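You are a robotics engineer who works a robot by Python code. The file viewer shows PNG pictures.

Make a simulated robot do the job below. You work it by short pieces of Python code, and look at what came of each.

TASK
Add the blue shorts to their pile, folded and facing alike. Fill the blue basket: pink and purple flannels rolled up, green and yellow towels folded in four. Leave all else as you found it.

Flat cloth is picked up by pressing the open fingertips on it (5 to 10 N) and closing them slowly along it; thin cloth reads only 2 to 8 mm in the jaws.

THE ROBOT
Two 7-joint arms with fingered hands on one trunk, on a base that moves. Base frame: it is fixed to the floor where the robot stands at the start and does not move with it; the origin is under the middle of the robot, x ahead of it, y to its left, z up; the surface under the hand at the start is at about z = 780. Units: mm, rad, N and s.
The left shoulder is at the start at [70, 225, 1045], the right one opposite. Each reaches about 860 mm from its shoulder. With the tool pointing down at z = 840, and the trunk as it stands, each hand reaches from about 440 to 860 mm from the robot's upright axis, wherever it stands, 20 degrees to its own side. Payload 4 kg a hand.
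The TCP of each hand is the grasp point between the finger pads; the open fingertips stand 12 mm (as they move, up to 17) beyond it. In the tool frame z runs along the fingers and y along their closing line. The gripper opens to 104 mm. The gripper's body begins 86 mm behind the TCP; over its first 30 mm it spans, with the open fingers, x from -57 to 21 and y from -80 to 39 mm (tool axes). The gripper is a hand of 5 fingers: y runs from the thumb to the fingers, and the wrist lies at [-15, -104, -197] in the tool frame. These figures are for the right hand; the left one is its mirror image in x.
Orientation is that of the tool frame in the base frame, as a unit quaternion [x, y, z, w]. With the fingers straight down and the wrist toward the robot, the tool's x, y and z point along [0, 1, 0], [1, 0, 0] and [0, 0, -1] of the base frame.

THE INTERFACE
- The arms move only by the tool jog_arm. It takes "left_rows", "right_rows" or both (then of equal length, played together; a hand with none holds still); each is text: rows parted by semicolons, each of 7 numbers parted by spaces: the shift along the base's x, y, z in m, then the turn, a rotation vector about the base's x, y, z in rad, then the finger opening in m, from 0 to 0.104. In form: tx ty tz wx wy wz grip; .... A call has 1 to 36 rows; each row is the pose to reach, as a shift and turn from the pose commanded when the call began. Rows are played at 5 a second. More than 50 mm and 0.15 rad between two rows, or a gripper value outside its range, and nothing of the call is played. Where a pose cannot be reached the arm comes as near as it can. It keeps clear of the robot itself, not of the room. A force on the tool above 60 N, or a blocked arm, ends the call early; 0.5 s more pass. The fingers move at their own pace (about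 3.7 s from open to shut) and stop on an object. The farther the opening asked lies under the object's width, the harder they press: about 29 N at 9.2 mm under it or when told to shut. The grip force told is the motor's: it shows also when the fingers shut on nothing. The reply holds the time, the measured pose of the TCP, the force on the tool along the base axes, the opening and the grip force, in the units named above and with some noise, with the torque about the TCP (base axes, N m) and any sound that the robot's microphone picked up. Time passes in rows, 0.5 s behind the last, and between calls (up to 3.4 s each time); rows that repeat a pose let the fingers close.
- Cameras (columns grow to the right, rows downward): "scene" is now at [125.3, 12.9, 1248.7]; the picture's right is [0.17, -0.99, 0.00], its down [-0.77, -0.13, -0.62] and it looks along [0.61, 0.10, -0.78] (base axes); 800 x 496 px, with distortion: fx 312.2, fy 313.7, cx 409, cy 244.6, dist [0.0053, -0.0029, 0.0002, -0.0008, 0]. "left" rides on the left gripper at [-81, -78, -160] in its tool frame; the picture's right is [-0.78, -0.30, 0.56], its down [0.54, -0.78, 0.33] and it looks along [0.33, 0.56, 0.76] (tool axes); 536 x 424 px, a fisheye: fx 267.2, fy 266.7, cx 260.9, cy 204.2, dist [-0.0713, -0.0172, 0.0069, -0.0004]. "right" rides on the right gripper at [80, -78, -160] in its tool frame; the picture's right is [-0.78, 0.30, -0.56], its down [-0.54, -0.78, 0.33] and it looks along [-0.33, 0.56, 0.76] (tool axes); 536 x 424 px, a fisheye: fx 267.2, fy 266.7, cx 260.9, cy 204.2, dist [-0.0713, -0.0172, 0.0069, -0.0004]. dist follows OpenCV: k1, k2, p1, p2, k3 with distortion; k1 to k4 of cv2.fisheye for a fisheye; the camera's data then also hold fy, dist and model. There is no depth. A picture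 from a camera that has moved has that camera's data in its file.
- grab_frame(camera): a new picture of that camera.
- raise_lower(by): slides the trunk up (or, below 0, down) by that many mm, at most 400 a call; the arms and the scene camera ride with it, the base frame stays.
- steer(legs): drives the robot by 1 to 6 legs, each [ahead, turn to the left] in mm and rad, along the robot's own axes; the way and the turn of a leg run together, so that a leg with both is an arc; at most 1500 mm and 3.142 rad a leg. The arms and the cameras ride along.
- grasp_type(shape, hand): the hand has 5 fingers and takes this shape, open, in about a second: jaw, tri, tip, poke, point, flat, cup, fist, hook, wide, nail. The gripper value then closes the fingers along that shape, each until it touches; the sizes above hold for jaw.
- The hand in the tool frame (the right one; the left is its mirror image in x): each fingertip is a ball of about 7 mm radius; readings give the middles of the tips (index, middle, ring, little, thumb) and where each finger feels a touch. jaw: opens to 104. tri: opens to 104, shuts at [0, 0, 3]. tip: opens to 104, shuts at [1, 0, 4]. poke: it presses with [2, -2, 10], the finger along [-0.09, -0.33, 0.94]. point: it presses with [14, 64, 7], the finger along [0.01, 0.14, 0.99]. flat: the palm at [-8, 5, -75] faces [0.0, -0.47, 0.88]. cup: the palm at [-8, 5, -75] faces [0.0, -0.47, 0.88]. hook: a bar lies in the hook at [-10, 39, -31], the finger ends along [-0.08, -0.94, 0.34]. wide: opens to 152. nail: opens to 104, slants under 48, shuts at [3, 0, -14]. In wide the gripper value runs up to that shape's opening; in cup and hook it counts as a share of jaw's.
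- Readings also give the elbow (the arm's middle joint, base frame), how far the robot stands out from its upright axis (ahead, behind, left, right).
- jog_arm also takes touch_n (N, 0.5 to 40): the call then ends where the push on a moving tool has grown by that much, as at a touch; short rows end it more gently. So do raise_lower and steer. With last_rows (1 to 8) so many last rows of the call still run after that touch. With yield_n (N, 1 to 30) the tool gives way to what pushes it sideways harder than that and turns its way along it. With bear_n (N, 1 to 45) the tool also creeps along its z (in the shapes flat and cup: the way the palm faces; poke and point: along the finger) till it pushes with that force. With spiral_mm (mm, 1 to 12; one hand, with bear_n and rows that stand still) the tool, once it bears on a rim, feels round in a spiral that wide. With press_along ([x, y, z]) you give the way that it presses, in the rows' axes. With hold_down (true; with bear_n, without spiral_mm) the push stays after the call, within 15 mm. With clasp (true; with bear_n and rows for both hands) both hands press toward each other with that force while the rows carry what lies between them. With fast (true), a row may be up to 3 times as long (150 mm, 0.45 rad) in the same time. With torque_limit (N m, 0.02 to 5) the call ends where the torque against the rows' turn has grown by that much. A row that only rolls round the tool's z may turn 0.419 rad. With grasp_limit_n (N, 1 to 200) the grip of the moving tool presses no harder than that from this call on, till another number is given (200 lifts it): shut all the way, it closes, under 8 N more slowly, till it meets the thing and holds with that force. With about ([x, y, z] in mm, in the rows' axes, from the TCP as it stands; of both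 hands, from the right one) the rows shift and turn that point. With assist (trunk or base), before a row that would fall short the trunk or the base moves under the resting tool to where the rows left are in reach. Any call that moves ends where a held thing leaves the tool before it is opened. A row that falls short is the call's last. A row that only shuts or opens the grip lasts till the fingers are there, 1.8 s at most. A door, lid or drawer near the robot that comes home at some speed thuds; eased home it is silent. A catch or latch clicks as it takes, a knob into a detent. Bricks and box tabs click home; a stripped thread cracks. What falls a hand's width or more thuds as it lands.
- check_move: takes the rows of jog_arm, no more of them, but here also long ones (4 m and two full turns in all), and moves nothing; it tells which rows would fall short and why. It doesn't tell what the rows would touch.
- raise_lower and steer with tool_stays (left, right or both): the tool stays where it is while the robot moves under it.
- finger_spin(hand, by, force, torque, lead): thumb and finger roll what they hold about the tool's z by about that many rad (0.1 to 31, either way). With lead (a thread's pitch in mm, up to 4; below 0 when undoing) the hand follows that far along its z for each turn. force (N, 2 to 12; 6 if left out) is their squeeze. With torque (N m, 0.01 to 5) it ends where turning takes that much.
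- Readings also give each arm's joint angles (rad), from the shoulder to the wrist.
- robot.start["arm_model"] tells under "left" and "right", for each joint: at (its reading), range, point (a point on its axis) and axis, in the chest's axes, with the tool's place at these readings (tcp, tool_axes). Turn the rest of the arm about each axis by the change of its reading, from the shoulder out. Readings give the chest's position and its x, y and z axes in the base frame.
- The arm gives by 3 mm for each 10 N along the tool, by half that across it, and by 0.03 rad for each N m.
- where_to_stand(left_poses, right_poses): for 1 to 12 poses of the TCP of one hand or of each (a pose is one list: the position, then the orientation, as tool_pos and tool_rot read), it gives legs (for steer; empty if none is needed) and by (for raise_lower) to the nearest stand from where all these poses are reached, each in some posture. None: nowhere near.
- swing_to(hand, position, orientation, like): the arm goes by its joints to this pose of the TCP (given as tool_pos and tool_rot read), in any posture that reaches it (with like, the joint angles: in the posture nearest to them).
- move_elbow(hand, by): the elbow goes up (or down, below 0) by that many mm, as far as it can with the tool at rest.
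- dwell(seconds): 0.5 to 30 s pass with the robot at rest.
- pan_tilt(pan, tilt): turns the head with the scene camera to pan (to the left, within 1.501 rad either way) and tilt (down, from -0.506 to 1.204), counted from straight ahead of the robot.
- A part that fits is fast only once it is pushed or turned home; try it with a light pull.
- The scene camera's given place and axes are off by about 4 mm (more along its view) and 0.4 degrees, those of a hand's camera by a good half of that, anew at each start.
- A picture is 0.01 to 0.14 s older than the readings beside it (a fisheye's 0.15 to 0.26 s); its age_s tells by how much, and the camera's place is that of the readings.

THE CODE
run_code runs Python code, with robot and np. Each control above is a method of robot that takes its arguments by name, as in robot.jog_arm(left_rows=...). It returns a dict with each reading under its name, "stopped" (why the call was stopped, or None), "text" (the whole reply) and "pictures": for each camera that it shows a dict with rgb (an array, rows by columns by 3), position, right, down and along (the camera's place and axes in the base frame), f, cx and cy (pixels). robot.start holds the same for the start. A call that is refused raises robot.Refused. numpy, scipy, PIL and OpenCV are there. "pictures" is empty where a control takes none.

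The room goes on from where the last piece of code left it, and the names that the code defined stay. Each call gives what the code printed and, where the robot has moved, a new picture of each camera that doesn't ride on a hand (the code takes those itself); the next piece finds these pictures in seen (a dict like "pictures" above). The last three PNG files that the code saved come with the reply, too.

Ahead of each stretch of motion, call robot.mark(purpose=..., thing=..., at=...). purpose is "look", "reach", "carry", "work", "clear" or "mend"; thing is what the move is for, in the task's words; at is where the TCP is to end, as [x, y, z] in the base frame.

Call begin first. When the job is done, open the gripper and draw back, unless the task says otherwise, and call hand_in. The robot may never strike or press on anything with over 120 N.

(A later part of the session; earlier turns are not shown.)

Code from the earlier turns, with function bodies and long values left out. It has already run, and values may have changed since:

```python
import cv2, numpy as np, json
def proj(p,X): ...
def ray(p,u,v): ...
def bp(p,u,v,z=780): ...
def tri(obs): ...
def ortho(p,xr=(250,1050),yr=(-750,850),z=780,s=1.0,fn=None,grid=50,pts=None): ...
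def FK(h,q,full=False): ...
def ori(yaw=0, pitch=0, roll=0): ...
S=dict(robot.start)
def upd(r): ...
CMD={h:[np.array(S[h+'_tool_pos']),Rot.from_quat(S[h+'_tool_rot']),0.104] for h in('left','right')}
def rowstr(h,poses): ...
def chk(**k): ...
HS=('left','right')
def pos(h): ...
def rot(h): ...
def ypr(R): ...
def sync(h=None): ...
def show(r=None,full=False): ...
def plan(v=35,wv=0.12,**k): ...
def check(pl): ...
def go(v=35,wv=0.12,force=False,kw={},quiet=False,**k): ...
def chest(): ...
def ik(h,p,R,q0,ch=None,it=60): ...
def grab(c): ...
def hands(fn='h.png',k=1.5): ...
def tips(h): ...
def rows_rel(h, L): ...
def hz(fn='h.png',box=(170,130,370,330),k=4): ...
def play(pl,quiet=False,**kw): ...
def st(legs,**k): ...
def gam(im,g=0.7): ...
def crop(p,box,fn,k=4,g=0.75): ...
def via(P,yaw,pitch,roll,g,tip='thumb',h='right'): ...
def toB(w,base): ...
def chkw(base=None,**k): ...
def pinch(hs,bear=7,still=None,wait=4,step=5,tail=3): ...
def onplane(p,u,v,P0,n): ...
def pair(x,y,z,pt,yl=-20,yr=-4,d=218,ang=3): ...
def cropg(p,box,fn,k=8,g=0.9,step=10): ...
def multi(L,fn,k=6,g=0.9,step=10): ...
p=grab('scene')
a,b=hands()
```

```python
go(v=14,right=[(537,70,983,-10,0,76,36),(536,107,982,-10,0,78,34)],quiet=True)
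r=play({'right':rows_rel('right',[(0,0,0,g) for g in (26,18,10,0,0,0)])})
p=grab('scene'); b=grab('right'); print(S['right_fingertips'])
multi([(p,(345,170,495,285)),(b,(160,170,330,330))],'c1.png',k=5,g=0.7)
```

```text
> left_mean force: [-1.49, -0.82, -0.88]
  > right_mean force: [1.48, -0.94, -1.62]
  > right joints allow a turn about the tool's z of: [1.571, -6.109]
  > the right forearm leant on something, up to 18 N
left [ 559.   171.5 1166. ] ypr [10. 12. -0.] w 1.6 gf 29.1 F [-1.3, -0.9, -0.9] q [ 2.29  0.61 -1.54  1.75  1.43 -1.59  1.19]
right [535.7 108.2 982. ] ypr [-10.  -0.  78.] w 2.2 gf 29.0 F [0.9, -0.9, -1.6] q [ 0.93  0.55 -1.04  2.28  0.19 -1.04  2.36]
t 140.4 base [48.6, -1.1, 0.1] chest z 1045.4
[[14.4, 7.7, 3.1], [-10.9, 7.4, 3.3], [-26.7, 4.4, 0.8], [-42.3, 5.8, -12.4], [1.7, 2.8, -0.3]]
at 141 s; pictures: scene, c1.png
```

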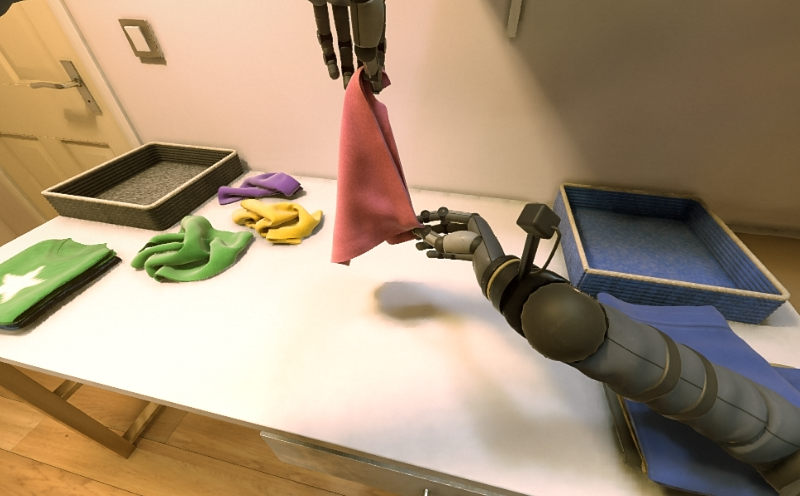

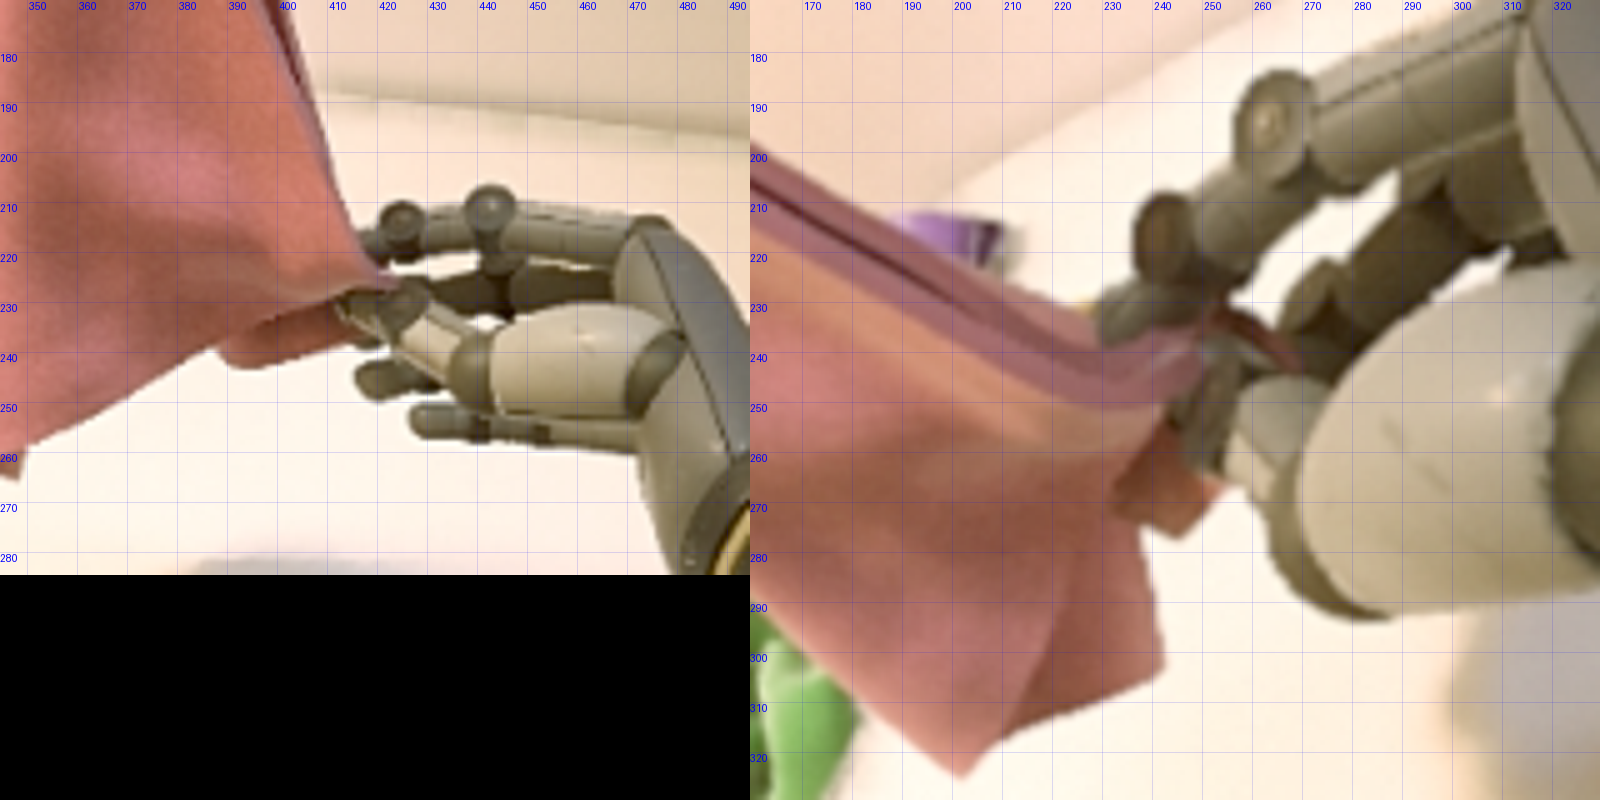

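```python
print(S['right_elbow'])
robot.mark(purpose="mend",thing="pink flannel",at=[536,108,982])
r=upd(robot.move_elbow(hand='right',by=150)); sync(); show(r); print(S['right_elbow'])
p=grab('scene'); a,b=hands()
multi([(p,(345,170,495,285)),(b,(160,170,330,330))],'c1.png',k=5,g=0.7)
```

```text
[391.0, -350.0, 881.0]
  > the right forearm leant on something, up to 18 N
left [ 560.4  170.1 1165.7] ypr [10. 12. -0.] w 1.6 gf 28.8 F [-1.4, -0.1, -2.1] q [ 2.29  0.61 -1.54  1.75  1.43 -1.59  1.2 ]
right [536.6 107.4 981.5] ypr [-10.  -0.  78.] w 2.2 gf 28.7 F [0.7, -0.8, -2.1] q [ 1.52  0.67 -1.66  2.28  0.05 -0.97  2.98]
t 142.2 base [48.6, -1.1, 0.1] chest z 1046.9
[426.0, -377.0, 1032.0]
at 142 s; pictures: scene, h.png, c1.png
```

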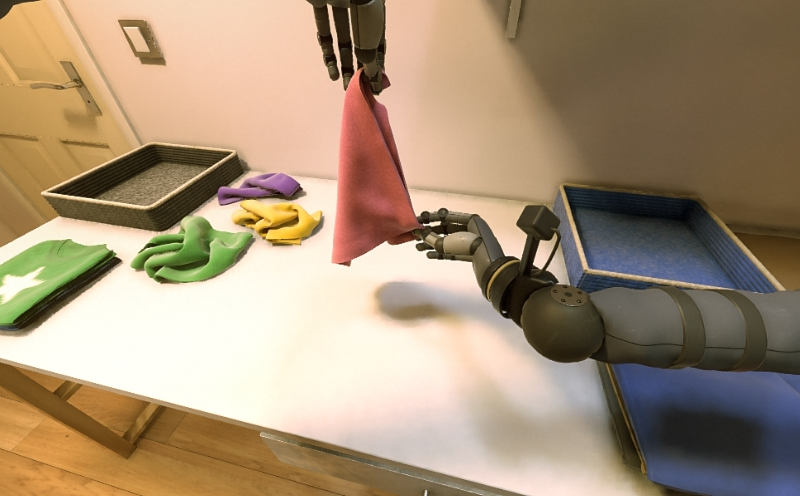

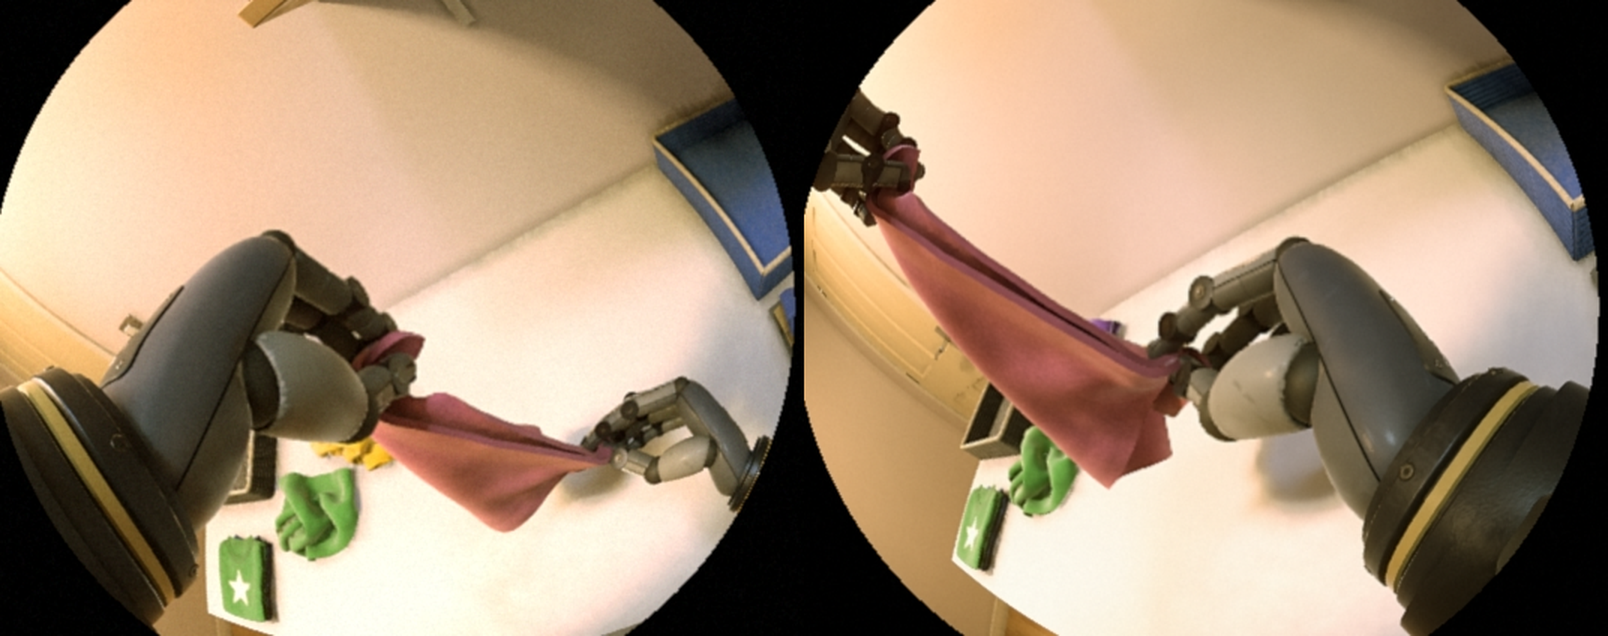

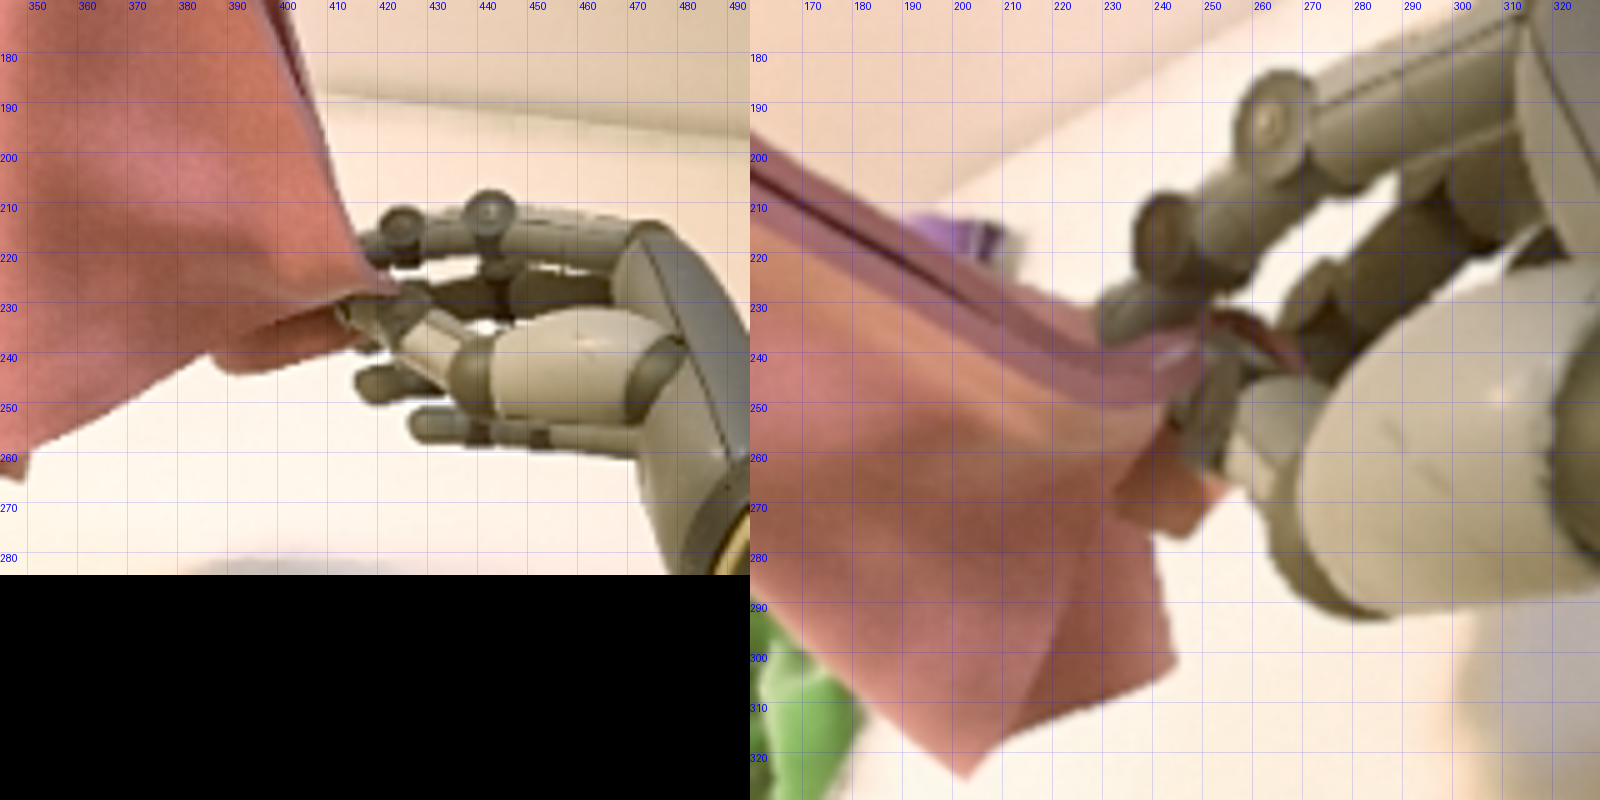

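```python
_show=show
def show(r=None,full=False):
    if r is not None and r.get('stopped'): print('STOPPED:',r['stopped'])
    if r is not None:
        for l in r['text'].split('\n'):
            k=l.split(':')[0]
            if full or not any(k.endswith(s) for s in('time_s','tool_pos','tool_rot','contact_force','wrist_torque','grip_width','finger_force','shape','fingertips','joint angles','elbow','up)','heading','stands out','chest position','chest axes','tilt',"tool's z of",'mean force')): print('  >',l)
    for h in HS: print(h,pos(h).tolist(),'ypr',ypr(rot(h)).round(0).tolist(),'w',S[h+'_grip_width'],'gf',S[h+'_finger_force'],'F',S[h+'_contact_force'],'elb',S[h+'_elbow'],'q',np.round(S[h+'_joint angles'],2).tolist())
    print('t',S['time_s'],'base',S['robot x, y, heading'],'chest z',S['chest position'][2])
def play(pl,quiet=False,**kw):
    N=len(next(iter(pl.values()))); nc=int(np.ceil(N/36)); cuts=np.linspace(0,N,nc+1).round().astype(int)
    for a,b in zip(cuts[:-1],cuts[1:]):
        r=upd(robot.jog_arm(**{h+'_rows':rowstr(h,v[a:b]) for h,v in pl.items()},**kw))
        for h,v in pl.items():
            CMD[h]=[np.array(v[b-1][0]),v[b-1][1],v[b-1][2]]
            F=np.array(S[h+'_contact_force'])
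            if b==N or r['stopped']:
                sync(h)
                if F[2]>3.5: CMD[h][0][2]-=0.3*F[2]
        if 'leant' in r['text'] or r['stopped']:
            sync(); show(r)
            if 'left the tool' in (r['stopped'] or ''): return r
            if 'leant' in r['text']: raise RuntimeError('leant')
            return r
    if not quiet: show(r)
    return r
robot.mark(purpose="work",thing="pink flannel",at=[560,20,1065])
go(v=18,wv=0.09,left=[(560,200,1125,3,8,-15,0),(560,215,1065,-5,5,-35,0)],right=[(548,45,1005,-5,2,50,0),(560,18,1065,3,5,20,0)])
p=grab('scene'); a,b=hands(); cropg(p,(300,110,520,320),'c1.png',k=5,g=0.7);
```

```text
left [559.3, 215.5, 1065.1] ypr [-5.0, 5.0, -35.0] w 1.9 gf 28.5 F [-1.3, -0.4, 0.8] elb [226.0, 529.0, 1097.0] q [1.85, 1.09, -1.4, 1.86, 1.8, -1.0, 0.83]
right [559.1, 18.6, 1065.7] ypr [3.0, 5.0, 20.0] w 1.6 gf 29.1 F [0.3, 0.2, -0.5] elb [376.0, -372.0, 1215.0] q [2.23, 0.63, -1.72, 1.96, 1.46, -1.17, 1.59]
t 145.8 base [48.6, -1.1, 0.1] chest z 1046.5
at 146 s; pictures: scene, h.png, c1.png
```

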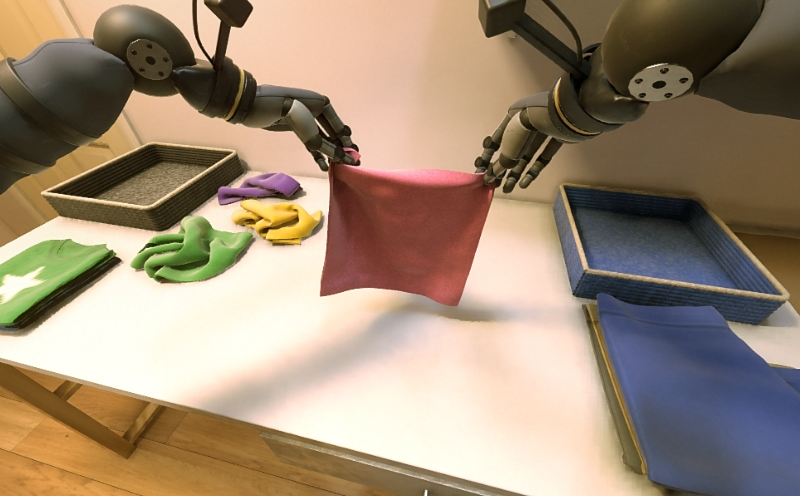

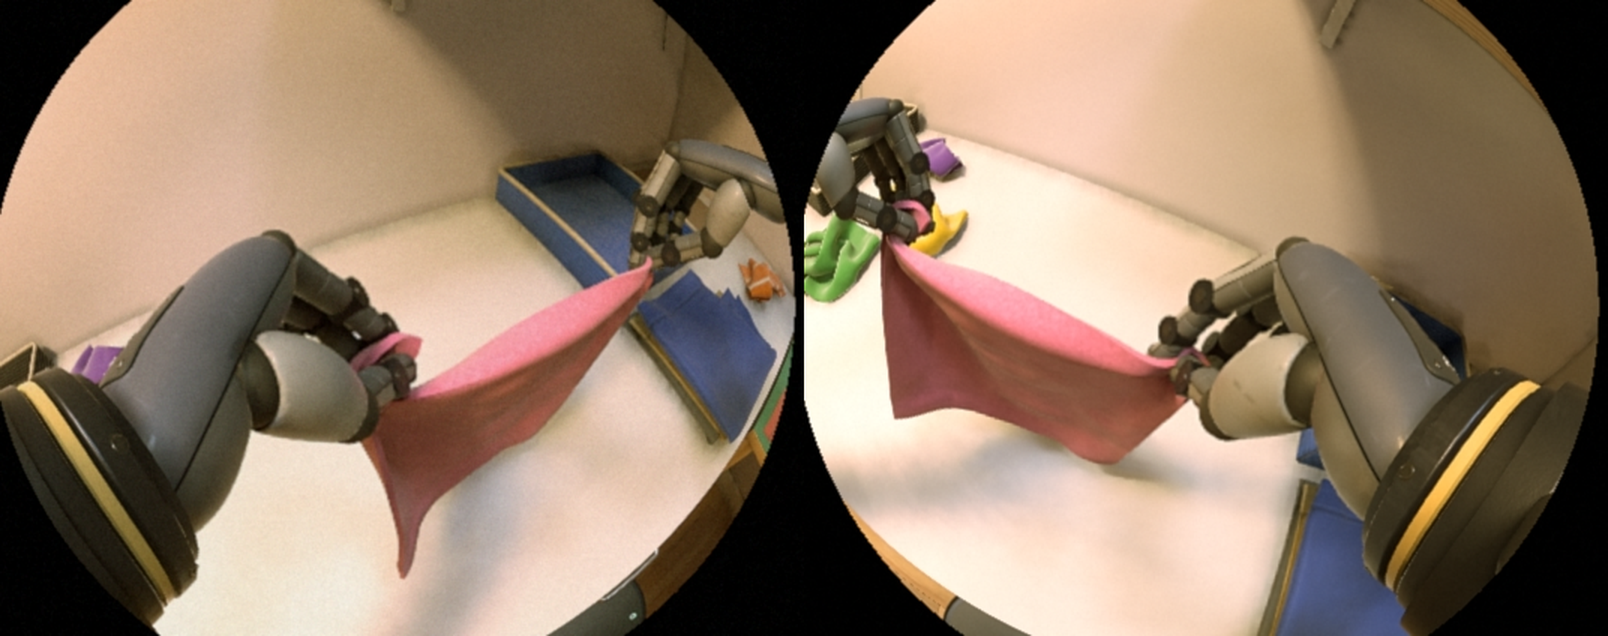

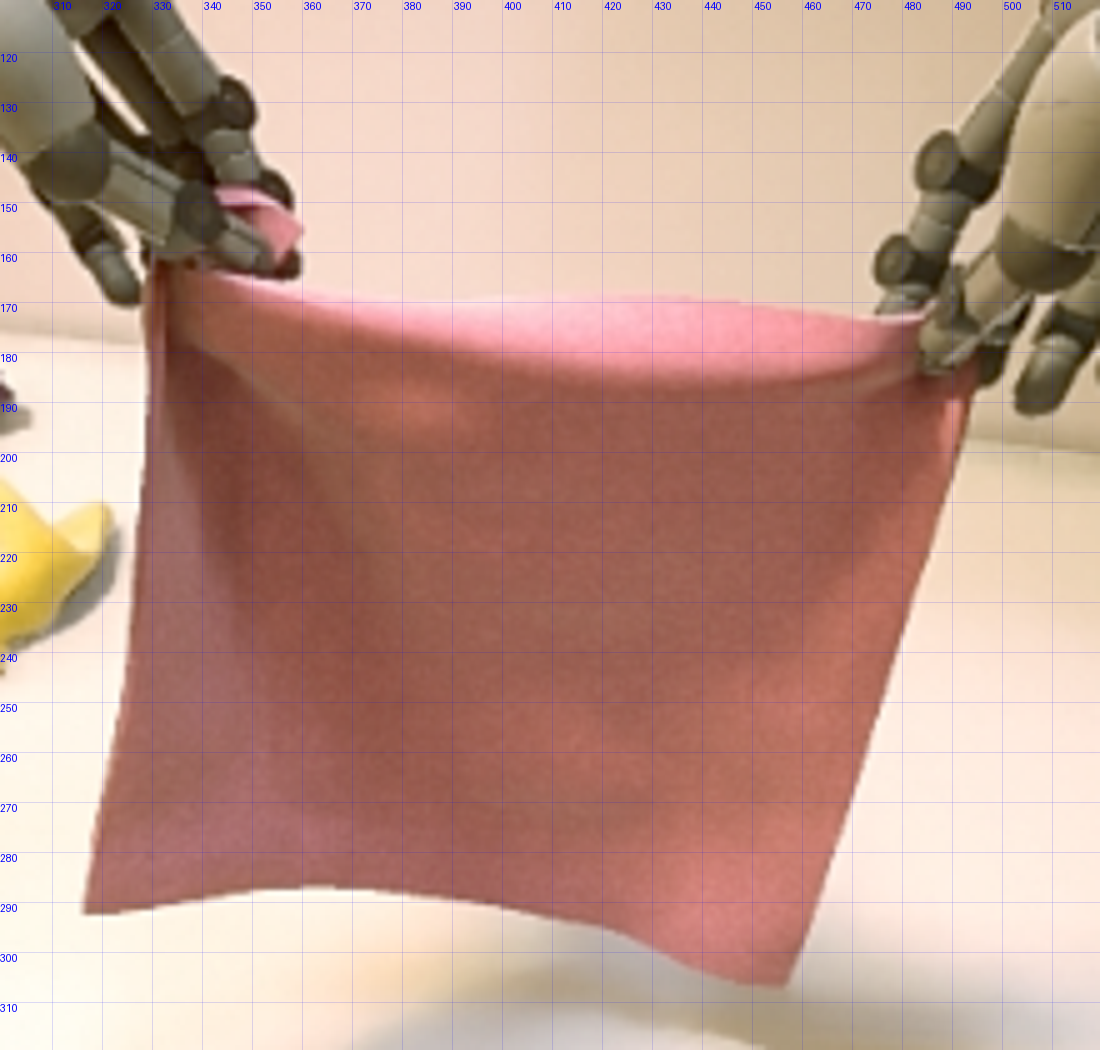

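```python
robot.mark(purpose="work",thing="pink flannel",at=[550,215,806])
def pr(x,z,pt,rl=-35,rr=20,yc=117,d=203,g=0,yl=-5,yr=3): return (x,yc+d/2,z,yl,pt,rl,g),(x,yc-d/2,z,yr,pt,rr,g)
W=[pr(690,1045,12),pr(760,1010,15),pr(715,960,12),pr(590,880,5),pr(502,838,0)]
go(v=[30,20,20,24,20],wv=0.08,left=[w[0] for w in W],right=[w[1] for w in W])
upd(robot.pan_tilt(pan=0.1,tilt=0.95))
p=grab('scene'); a,b=hands(); ortho(p,xr=(420,820),yr=(-80,320),s=2.5,z=784,fn='o1.png');
```

```text
left [502.9, 217.9, 838.3] ypr [-5.0, 0.0, -35.0] w 1.6 gf 29.1 F [-0.9, -1.4, 0.1] elb [173.0, 551.0, 1033.0] q [1.49, 1.28, -1.66, 2.14, 1.4, -0.58, 0.93]
right [501.6, 16.5, 837.5] ypr [3.0, -0.0, 20.0] w 1.6 gf 28.7 F [-0.1, 3.8, -0.9] elb [425.0, -369.0, 1103.0] q [1.81, 0.63, -1.92, 2.28, 0.83, -1.14, 2.05]
t 151.4 base [48.6, -1.1, 0.1] chest z 1044.4
at 153 s; pictures: scene, h.png, o1.png
```

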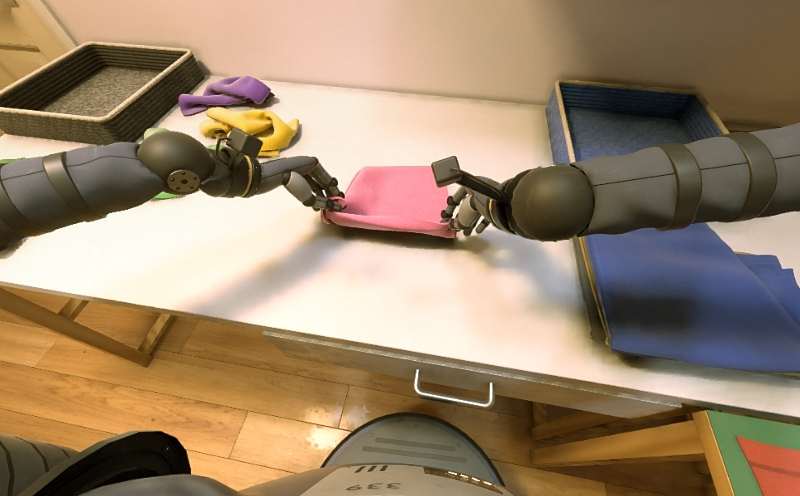

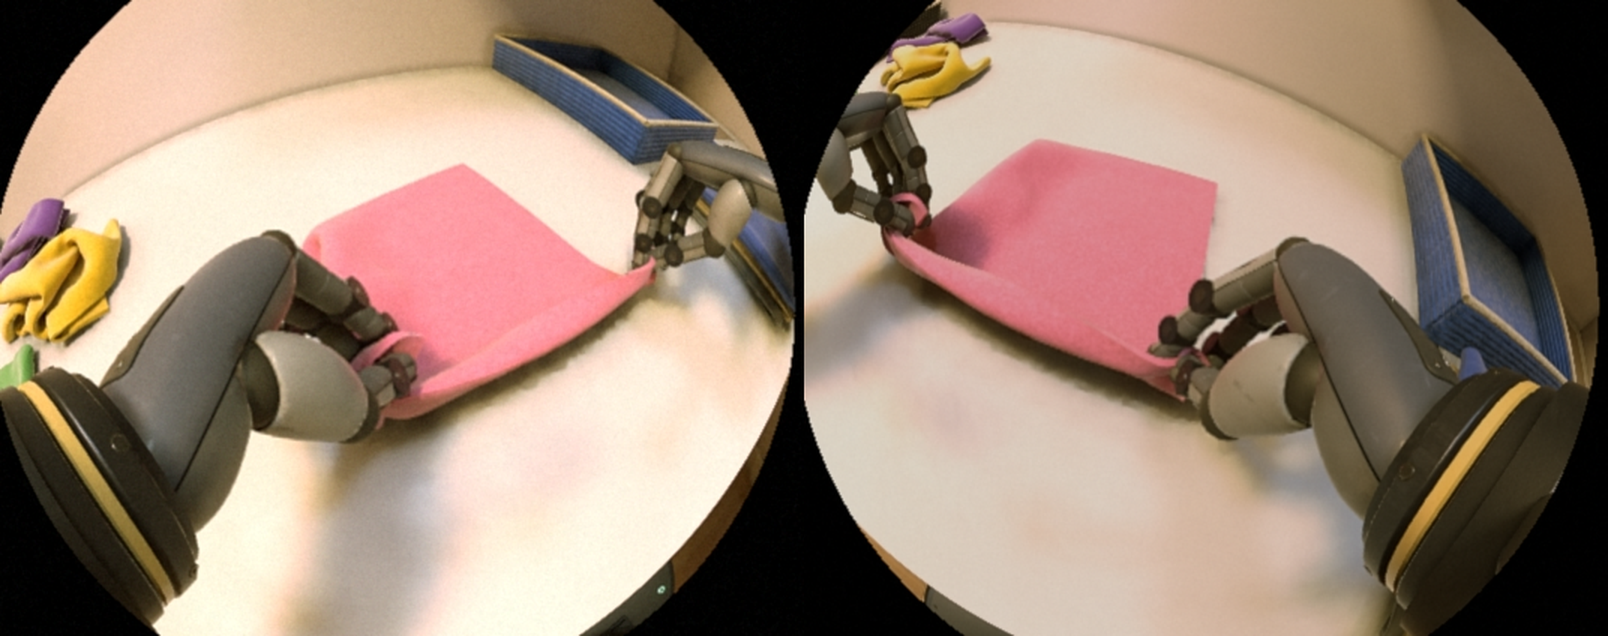

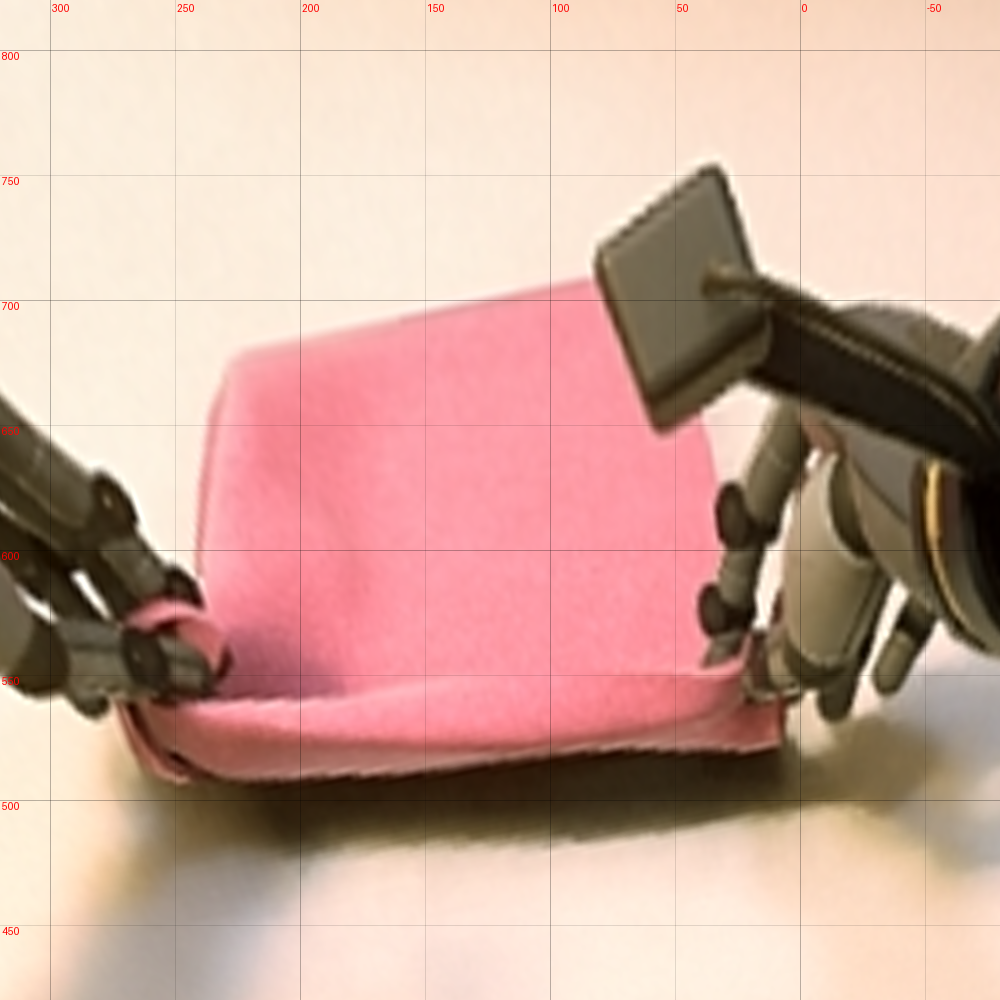

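```python
robot.mark(purpose="mend",thing="pink flannel",at=[690,218,1050])
W=[pr(580,940,5,yl=-20),pr(690,1055,12,rl=-40,rr=10,yl=-50,yr=-5)]
go(v=30,wv=0.09,left=[w[0] for w in W],right=[w[1] for w in W])
p=grab('scene'); a,b=hands(); cropg(p,(300,0,520,200),'c1.png',k=5,g=0.7);
```

```text
CHECK: left hand would fall short: row 11 (row 11: the arm is stretched; short by 10.0 mm and 0.052 rad; no clear posture reaches the last pose from here; it does with the base 100.0 mm ahead and 0.0 to the left; it does with the tool turned by [0.332, -0.401, 0.105] rad about the base axes; with assist the robot looks for a place from which the rows are in reach)
Traceback (most recent call last):
  File "code52", line 4, in <module>
    go(v=30,wv=0.09,left=[w[0] for w in W],right=[w[1] for w in W])
    ~~^^^^^^^^^^^^^^^^^^^^^^^^^^^^^^^^^^^^^^^^^^^^^^^^^^^^^^^^^^^^^
  File "code5", line 67, in go
    if not force: raise RuntimeError('not reachable')
                  ^^^^^^^^^^^^^^^^^^^^^^^^^^^^^^^^^^^
RuntimeError: not reachable
at 153 s; pictures: scene
```

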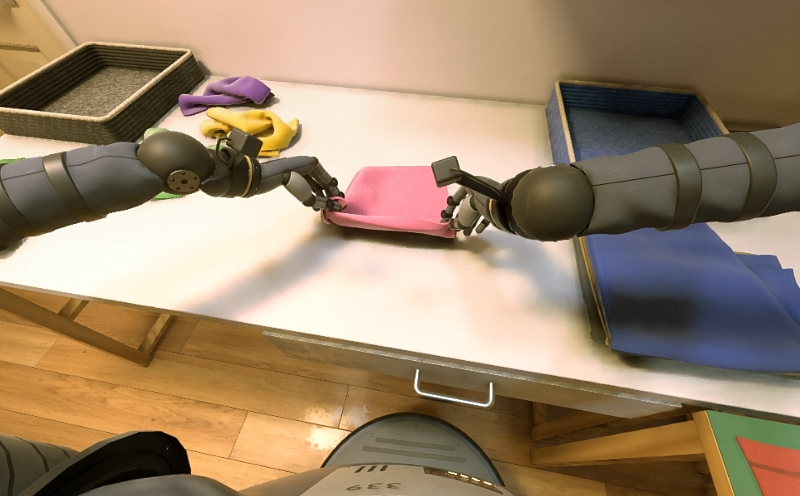

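```python
go(v=30,wv=0.09,left=[(575,218,935,-25,10,-22,0),(660,218,1050,-55,22,-10,0)],right=[(575,16,935,0,5,18,0),(660,16,1050,-5,12,12,0)])
upd(robot.pan_tilt(pan=0.1,tilt=0.8))
p=grab('scene'); a,b=hands(); cropg(p,(300,50,520,260),'c1.png',k=5,g=0.7);
```

```text
left [659.4, 216.1, 1049.3] ypr [-55.0, 22.0, -10.0] w 1.2 gf 29.0 F [-0.6, -4.1, -0.1] elb [326.0, 462.0, 1075.0] q [1.66, 0.73, -1.24, 1.19, 2.19, -1.18, -0.58]
right [659.3, 17.5, 1050.0] ypr [-5.0, 12.0, 12.0] w 1.6 gf 28.6 F [-2.0, 5.5, -0.4] elb [408.0, -319.0, 1205.0] q [2.13, 0.46, -1.78, 1.7, 1.24, -1.25, 1.56]
t 155.3 base [48.6, -1.1, 0.1] chest z 1046.2
at 157 s; pictures: scene, h.png, c1.png
```

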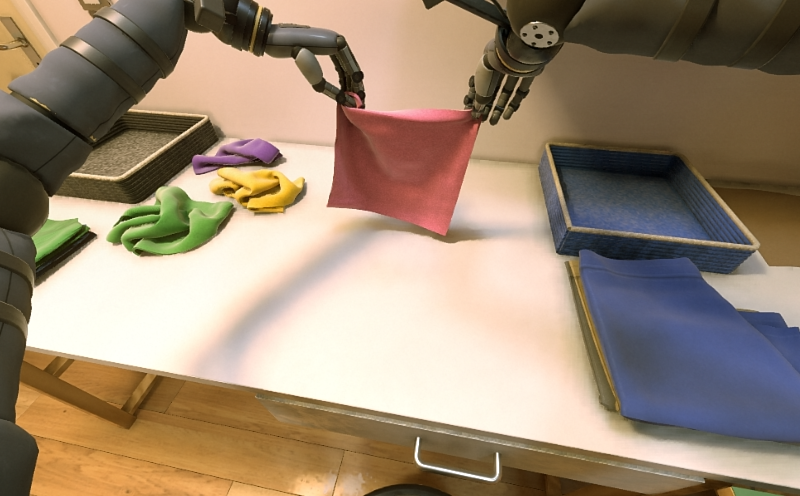

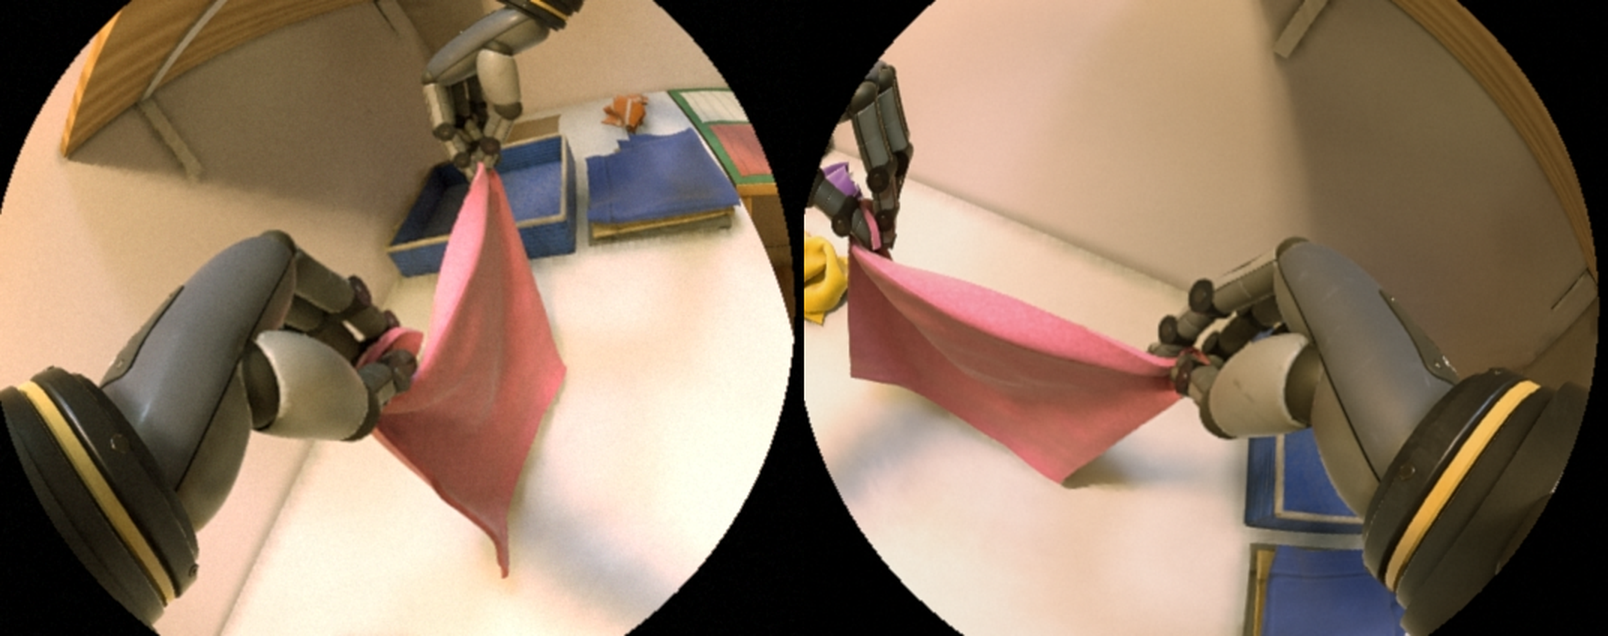

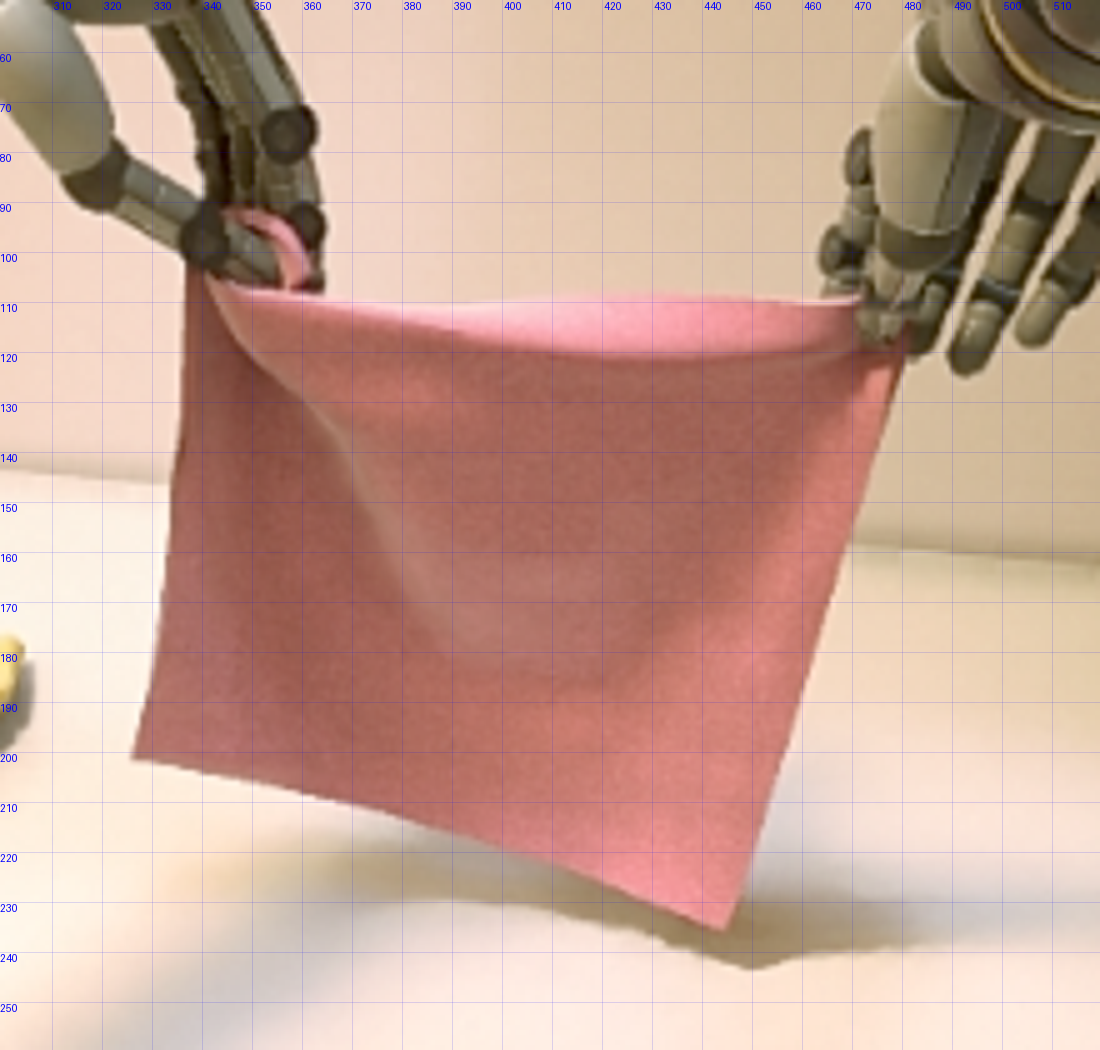

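```python
print(tri([(p,326,201),(a,505/1.5,577/1.5),(b,(851-804)/1.5,377/1.5)]),tri([(p,444,236),(a,566/1.5,370/1.5),(b,(1062-804)/1.5,484/1.5)]))
robot.mark(purpose="work",thing="pink flannel",at=[505,215,838])
Lw=[(765,214,1005,-48,30,0,0),(700,214,960,-52,22,-5,0),(590,214,888,-52,12,-10,0),(508,214,836,-50,5,-12,0)]
Rw=[(765,19,1018,-3,18,10,0),(698,19,972,-3,12,12,0),(580,19,895,-3,6,14,0),(492,19,840,-3,0,16,0)]
go(v=[26,16,22,20],wv=0.09,left=Lw,right=Rw)
upd(robot.pan_tilt(pan=0.1,tilt=0.95))
p=grab('scene'); a,b=hands(); ortho(p,xr=(420,820),yr=(-80,320),s=2.5,z=784,fn='o1.png');
```

```text
(array([629.2, 284.4, 865.2]), [[0.4, 1.7], [2.2, -1.7], [-1.3, -4.1]]) (array([649.8,  43. , 801.4]), [[0.5, -0.6], [0.5, 0.9], [0.2, 0.1]])
left [507.8, 216.3, 836.6] ypr [-50.0, 5.0, -12.0] w 1.2 gf 28.7 F [0.0, -2.5, 1.2] elb [225.0, 532.0, 1022.0] q [1.41, 1.11, -1.47, 1.93, 1.85, -0.87, -0.24]
right [493.1, 17.8, 840.1] ypr [-3.0, 0.0, 16.0] w 1.6 gf 28.6 F [-0.1, 2.6, 0.8] elb [436.0, -337.0, 1119.0] q [1.84, 0.53, -1.92, 2.29, 0.89, -1.3, 2.18]
t 161.6 base [48.6, -1.1, 0.1] chest z 1046.4
at 163 s; pictures: scene, h.png, o1.png
```

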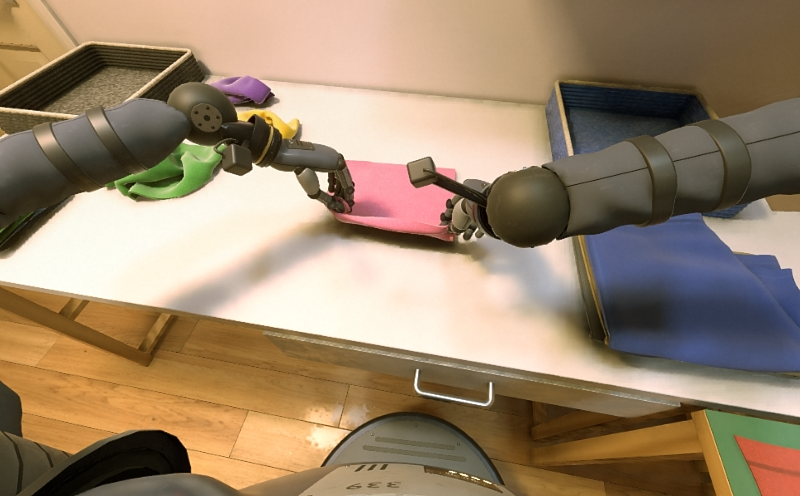

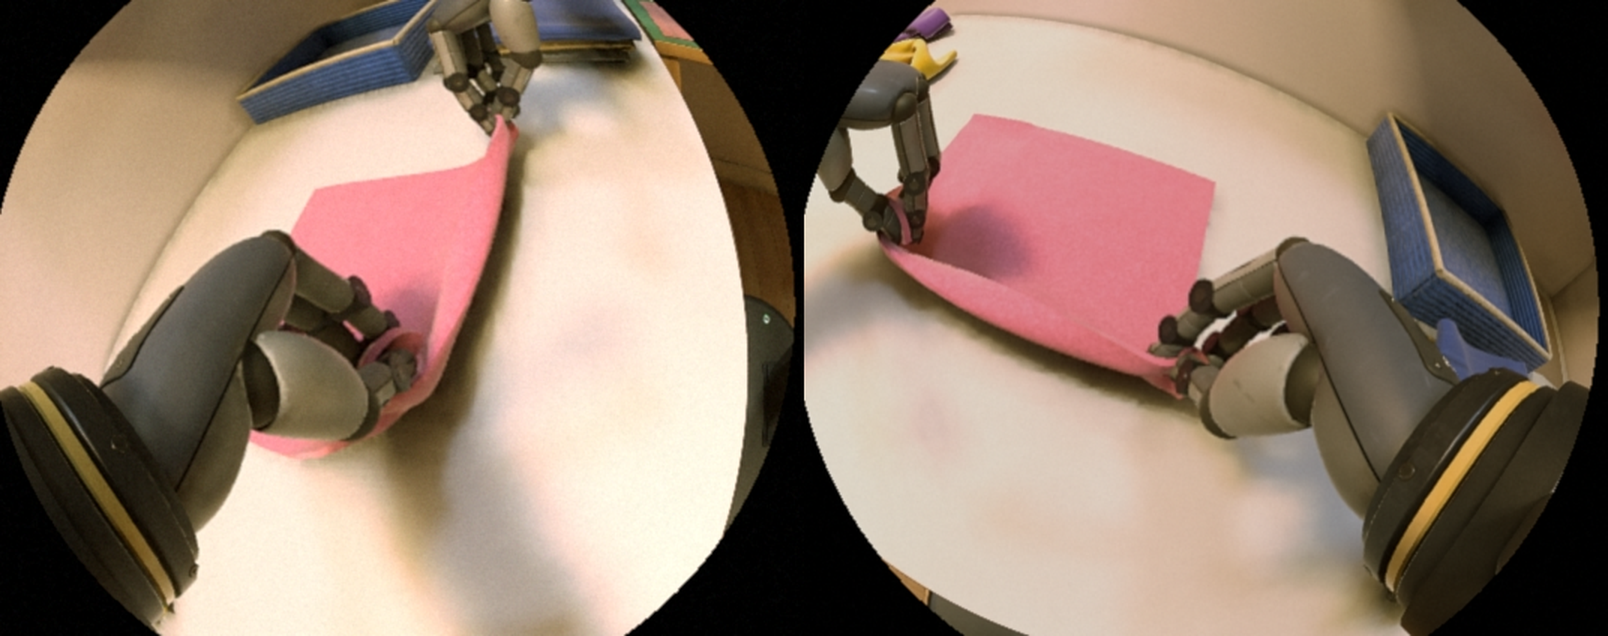

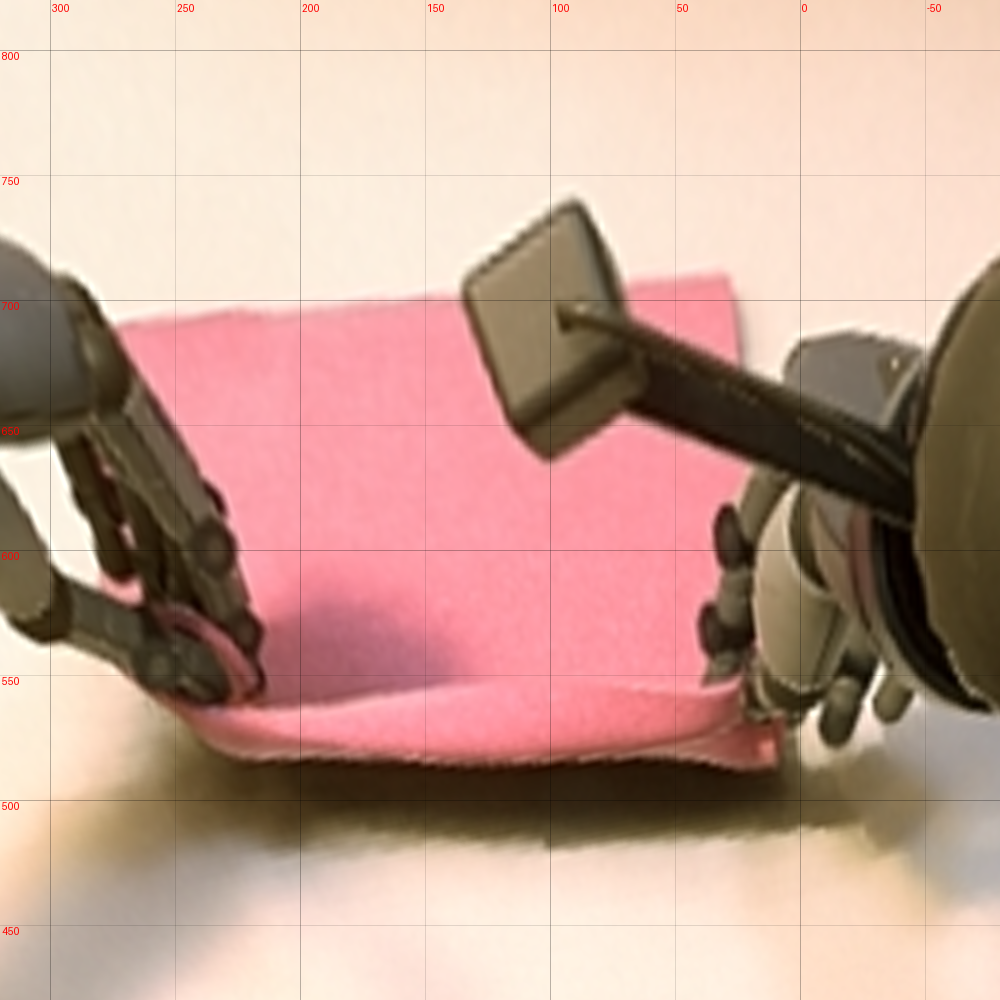

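```python
go(v=[10,10,8],wv=0.08,left=[(490,216,820,-55,3,-12,0),(505,215,816,-58,0,-12,0),(524,215,806,-60,0,-12,0)],right=[(484,19,820,-3,-3,16,0),(505,20,817,-3,-10,16,0),(530,21,806,-3,-16,16,0)],quiet=True)
p0=grab('scene'); a0,b0=hands('h0.png')
go(v=[1,8,16],left=[(525,215,808,-60,0,-12,22),(530,218,822,-58,0,-12,28),(515,228,858,-40,0,-8,36)],right=[(533,20,808,-3,-16,16,22),(540,8,822,-3,-14,14,28),(525,5,858,0,-6,8,36)])
p=grab('scene'); a,b=hands(); ortho(p,xr=(420,820),yr=(-80,320),s=2.5,z=790,fn='o1.png');
```

```text
left [515.2, 229.1, 857.5] ypr [-40.0, -0.0, -8.0] w 34.4 gf 0.1 F [-0.7, 1.7, 0.5] elb [229.0, 532.0, 1046.0] q [1.57, 1.1, -1.55, 1.99, 1.65, -0.94, 0.1]
right [525.6, 3.6, 857.8] ypr [-0.0, -6.0, 8.0] w 35.0 gf 0.1 F [-0.7, 0.8, 0.8] elb [429.0, -337.0, 1144.0] q [1.93, 0.52, -1.91, 2.1, 1.19, -1.24, 1.83]
t 167.5 base [48.6, -1.1, 0.1] chest z 1046.1
at 167 s; pictures: scene, h0.png, h.png, o1.png
```

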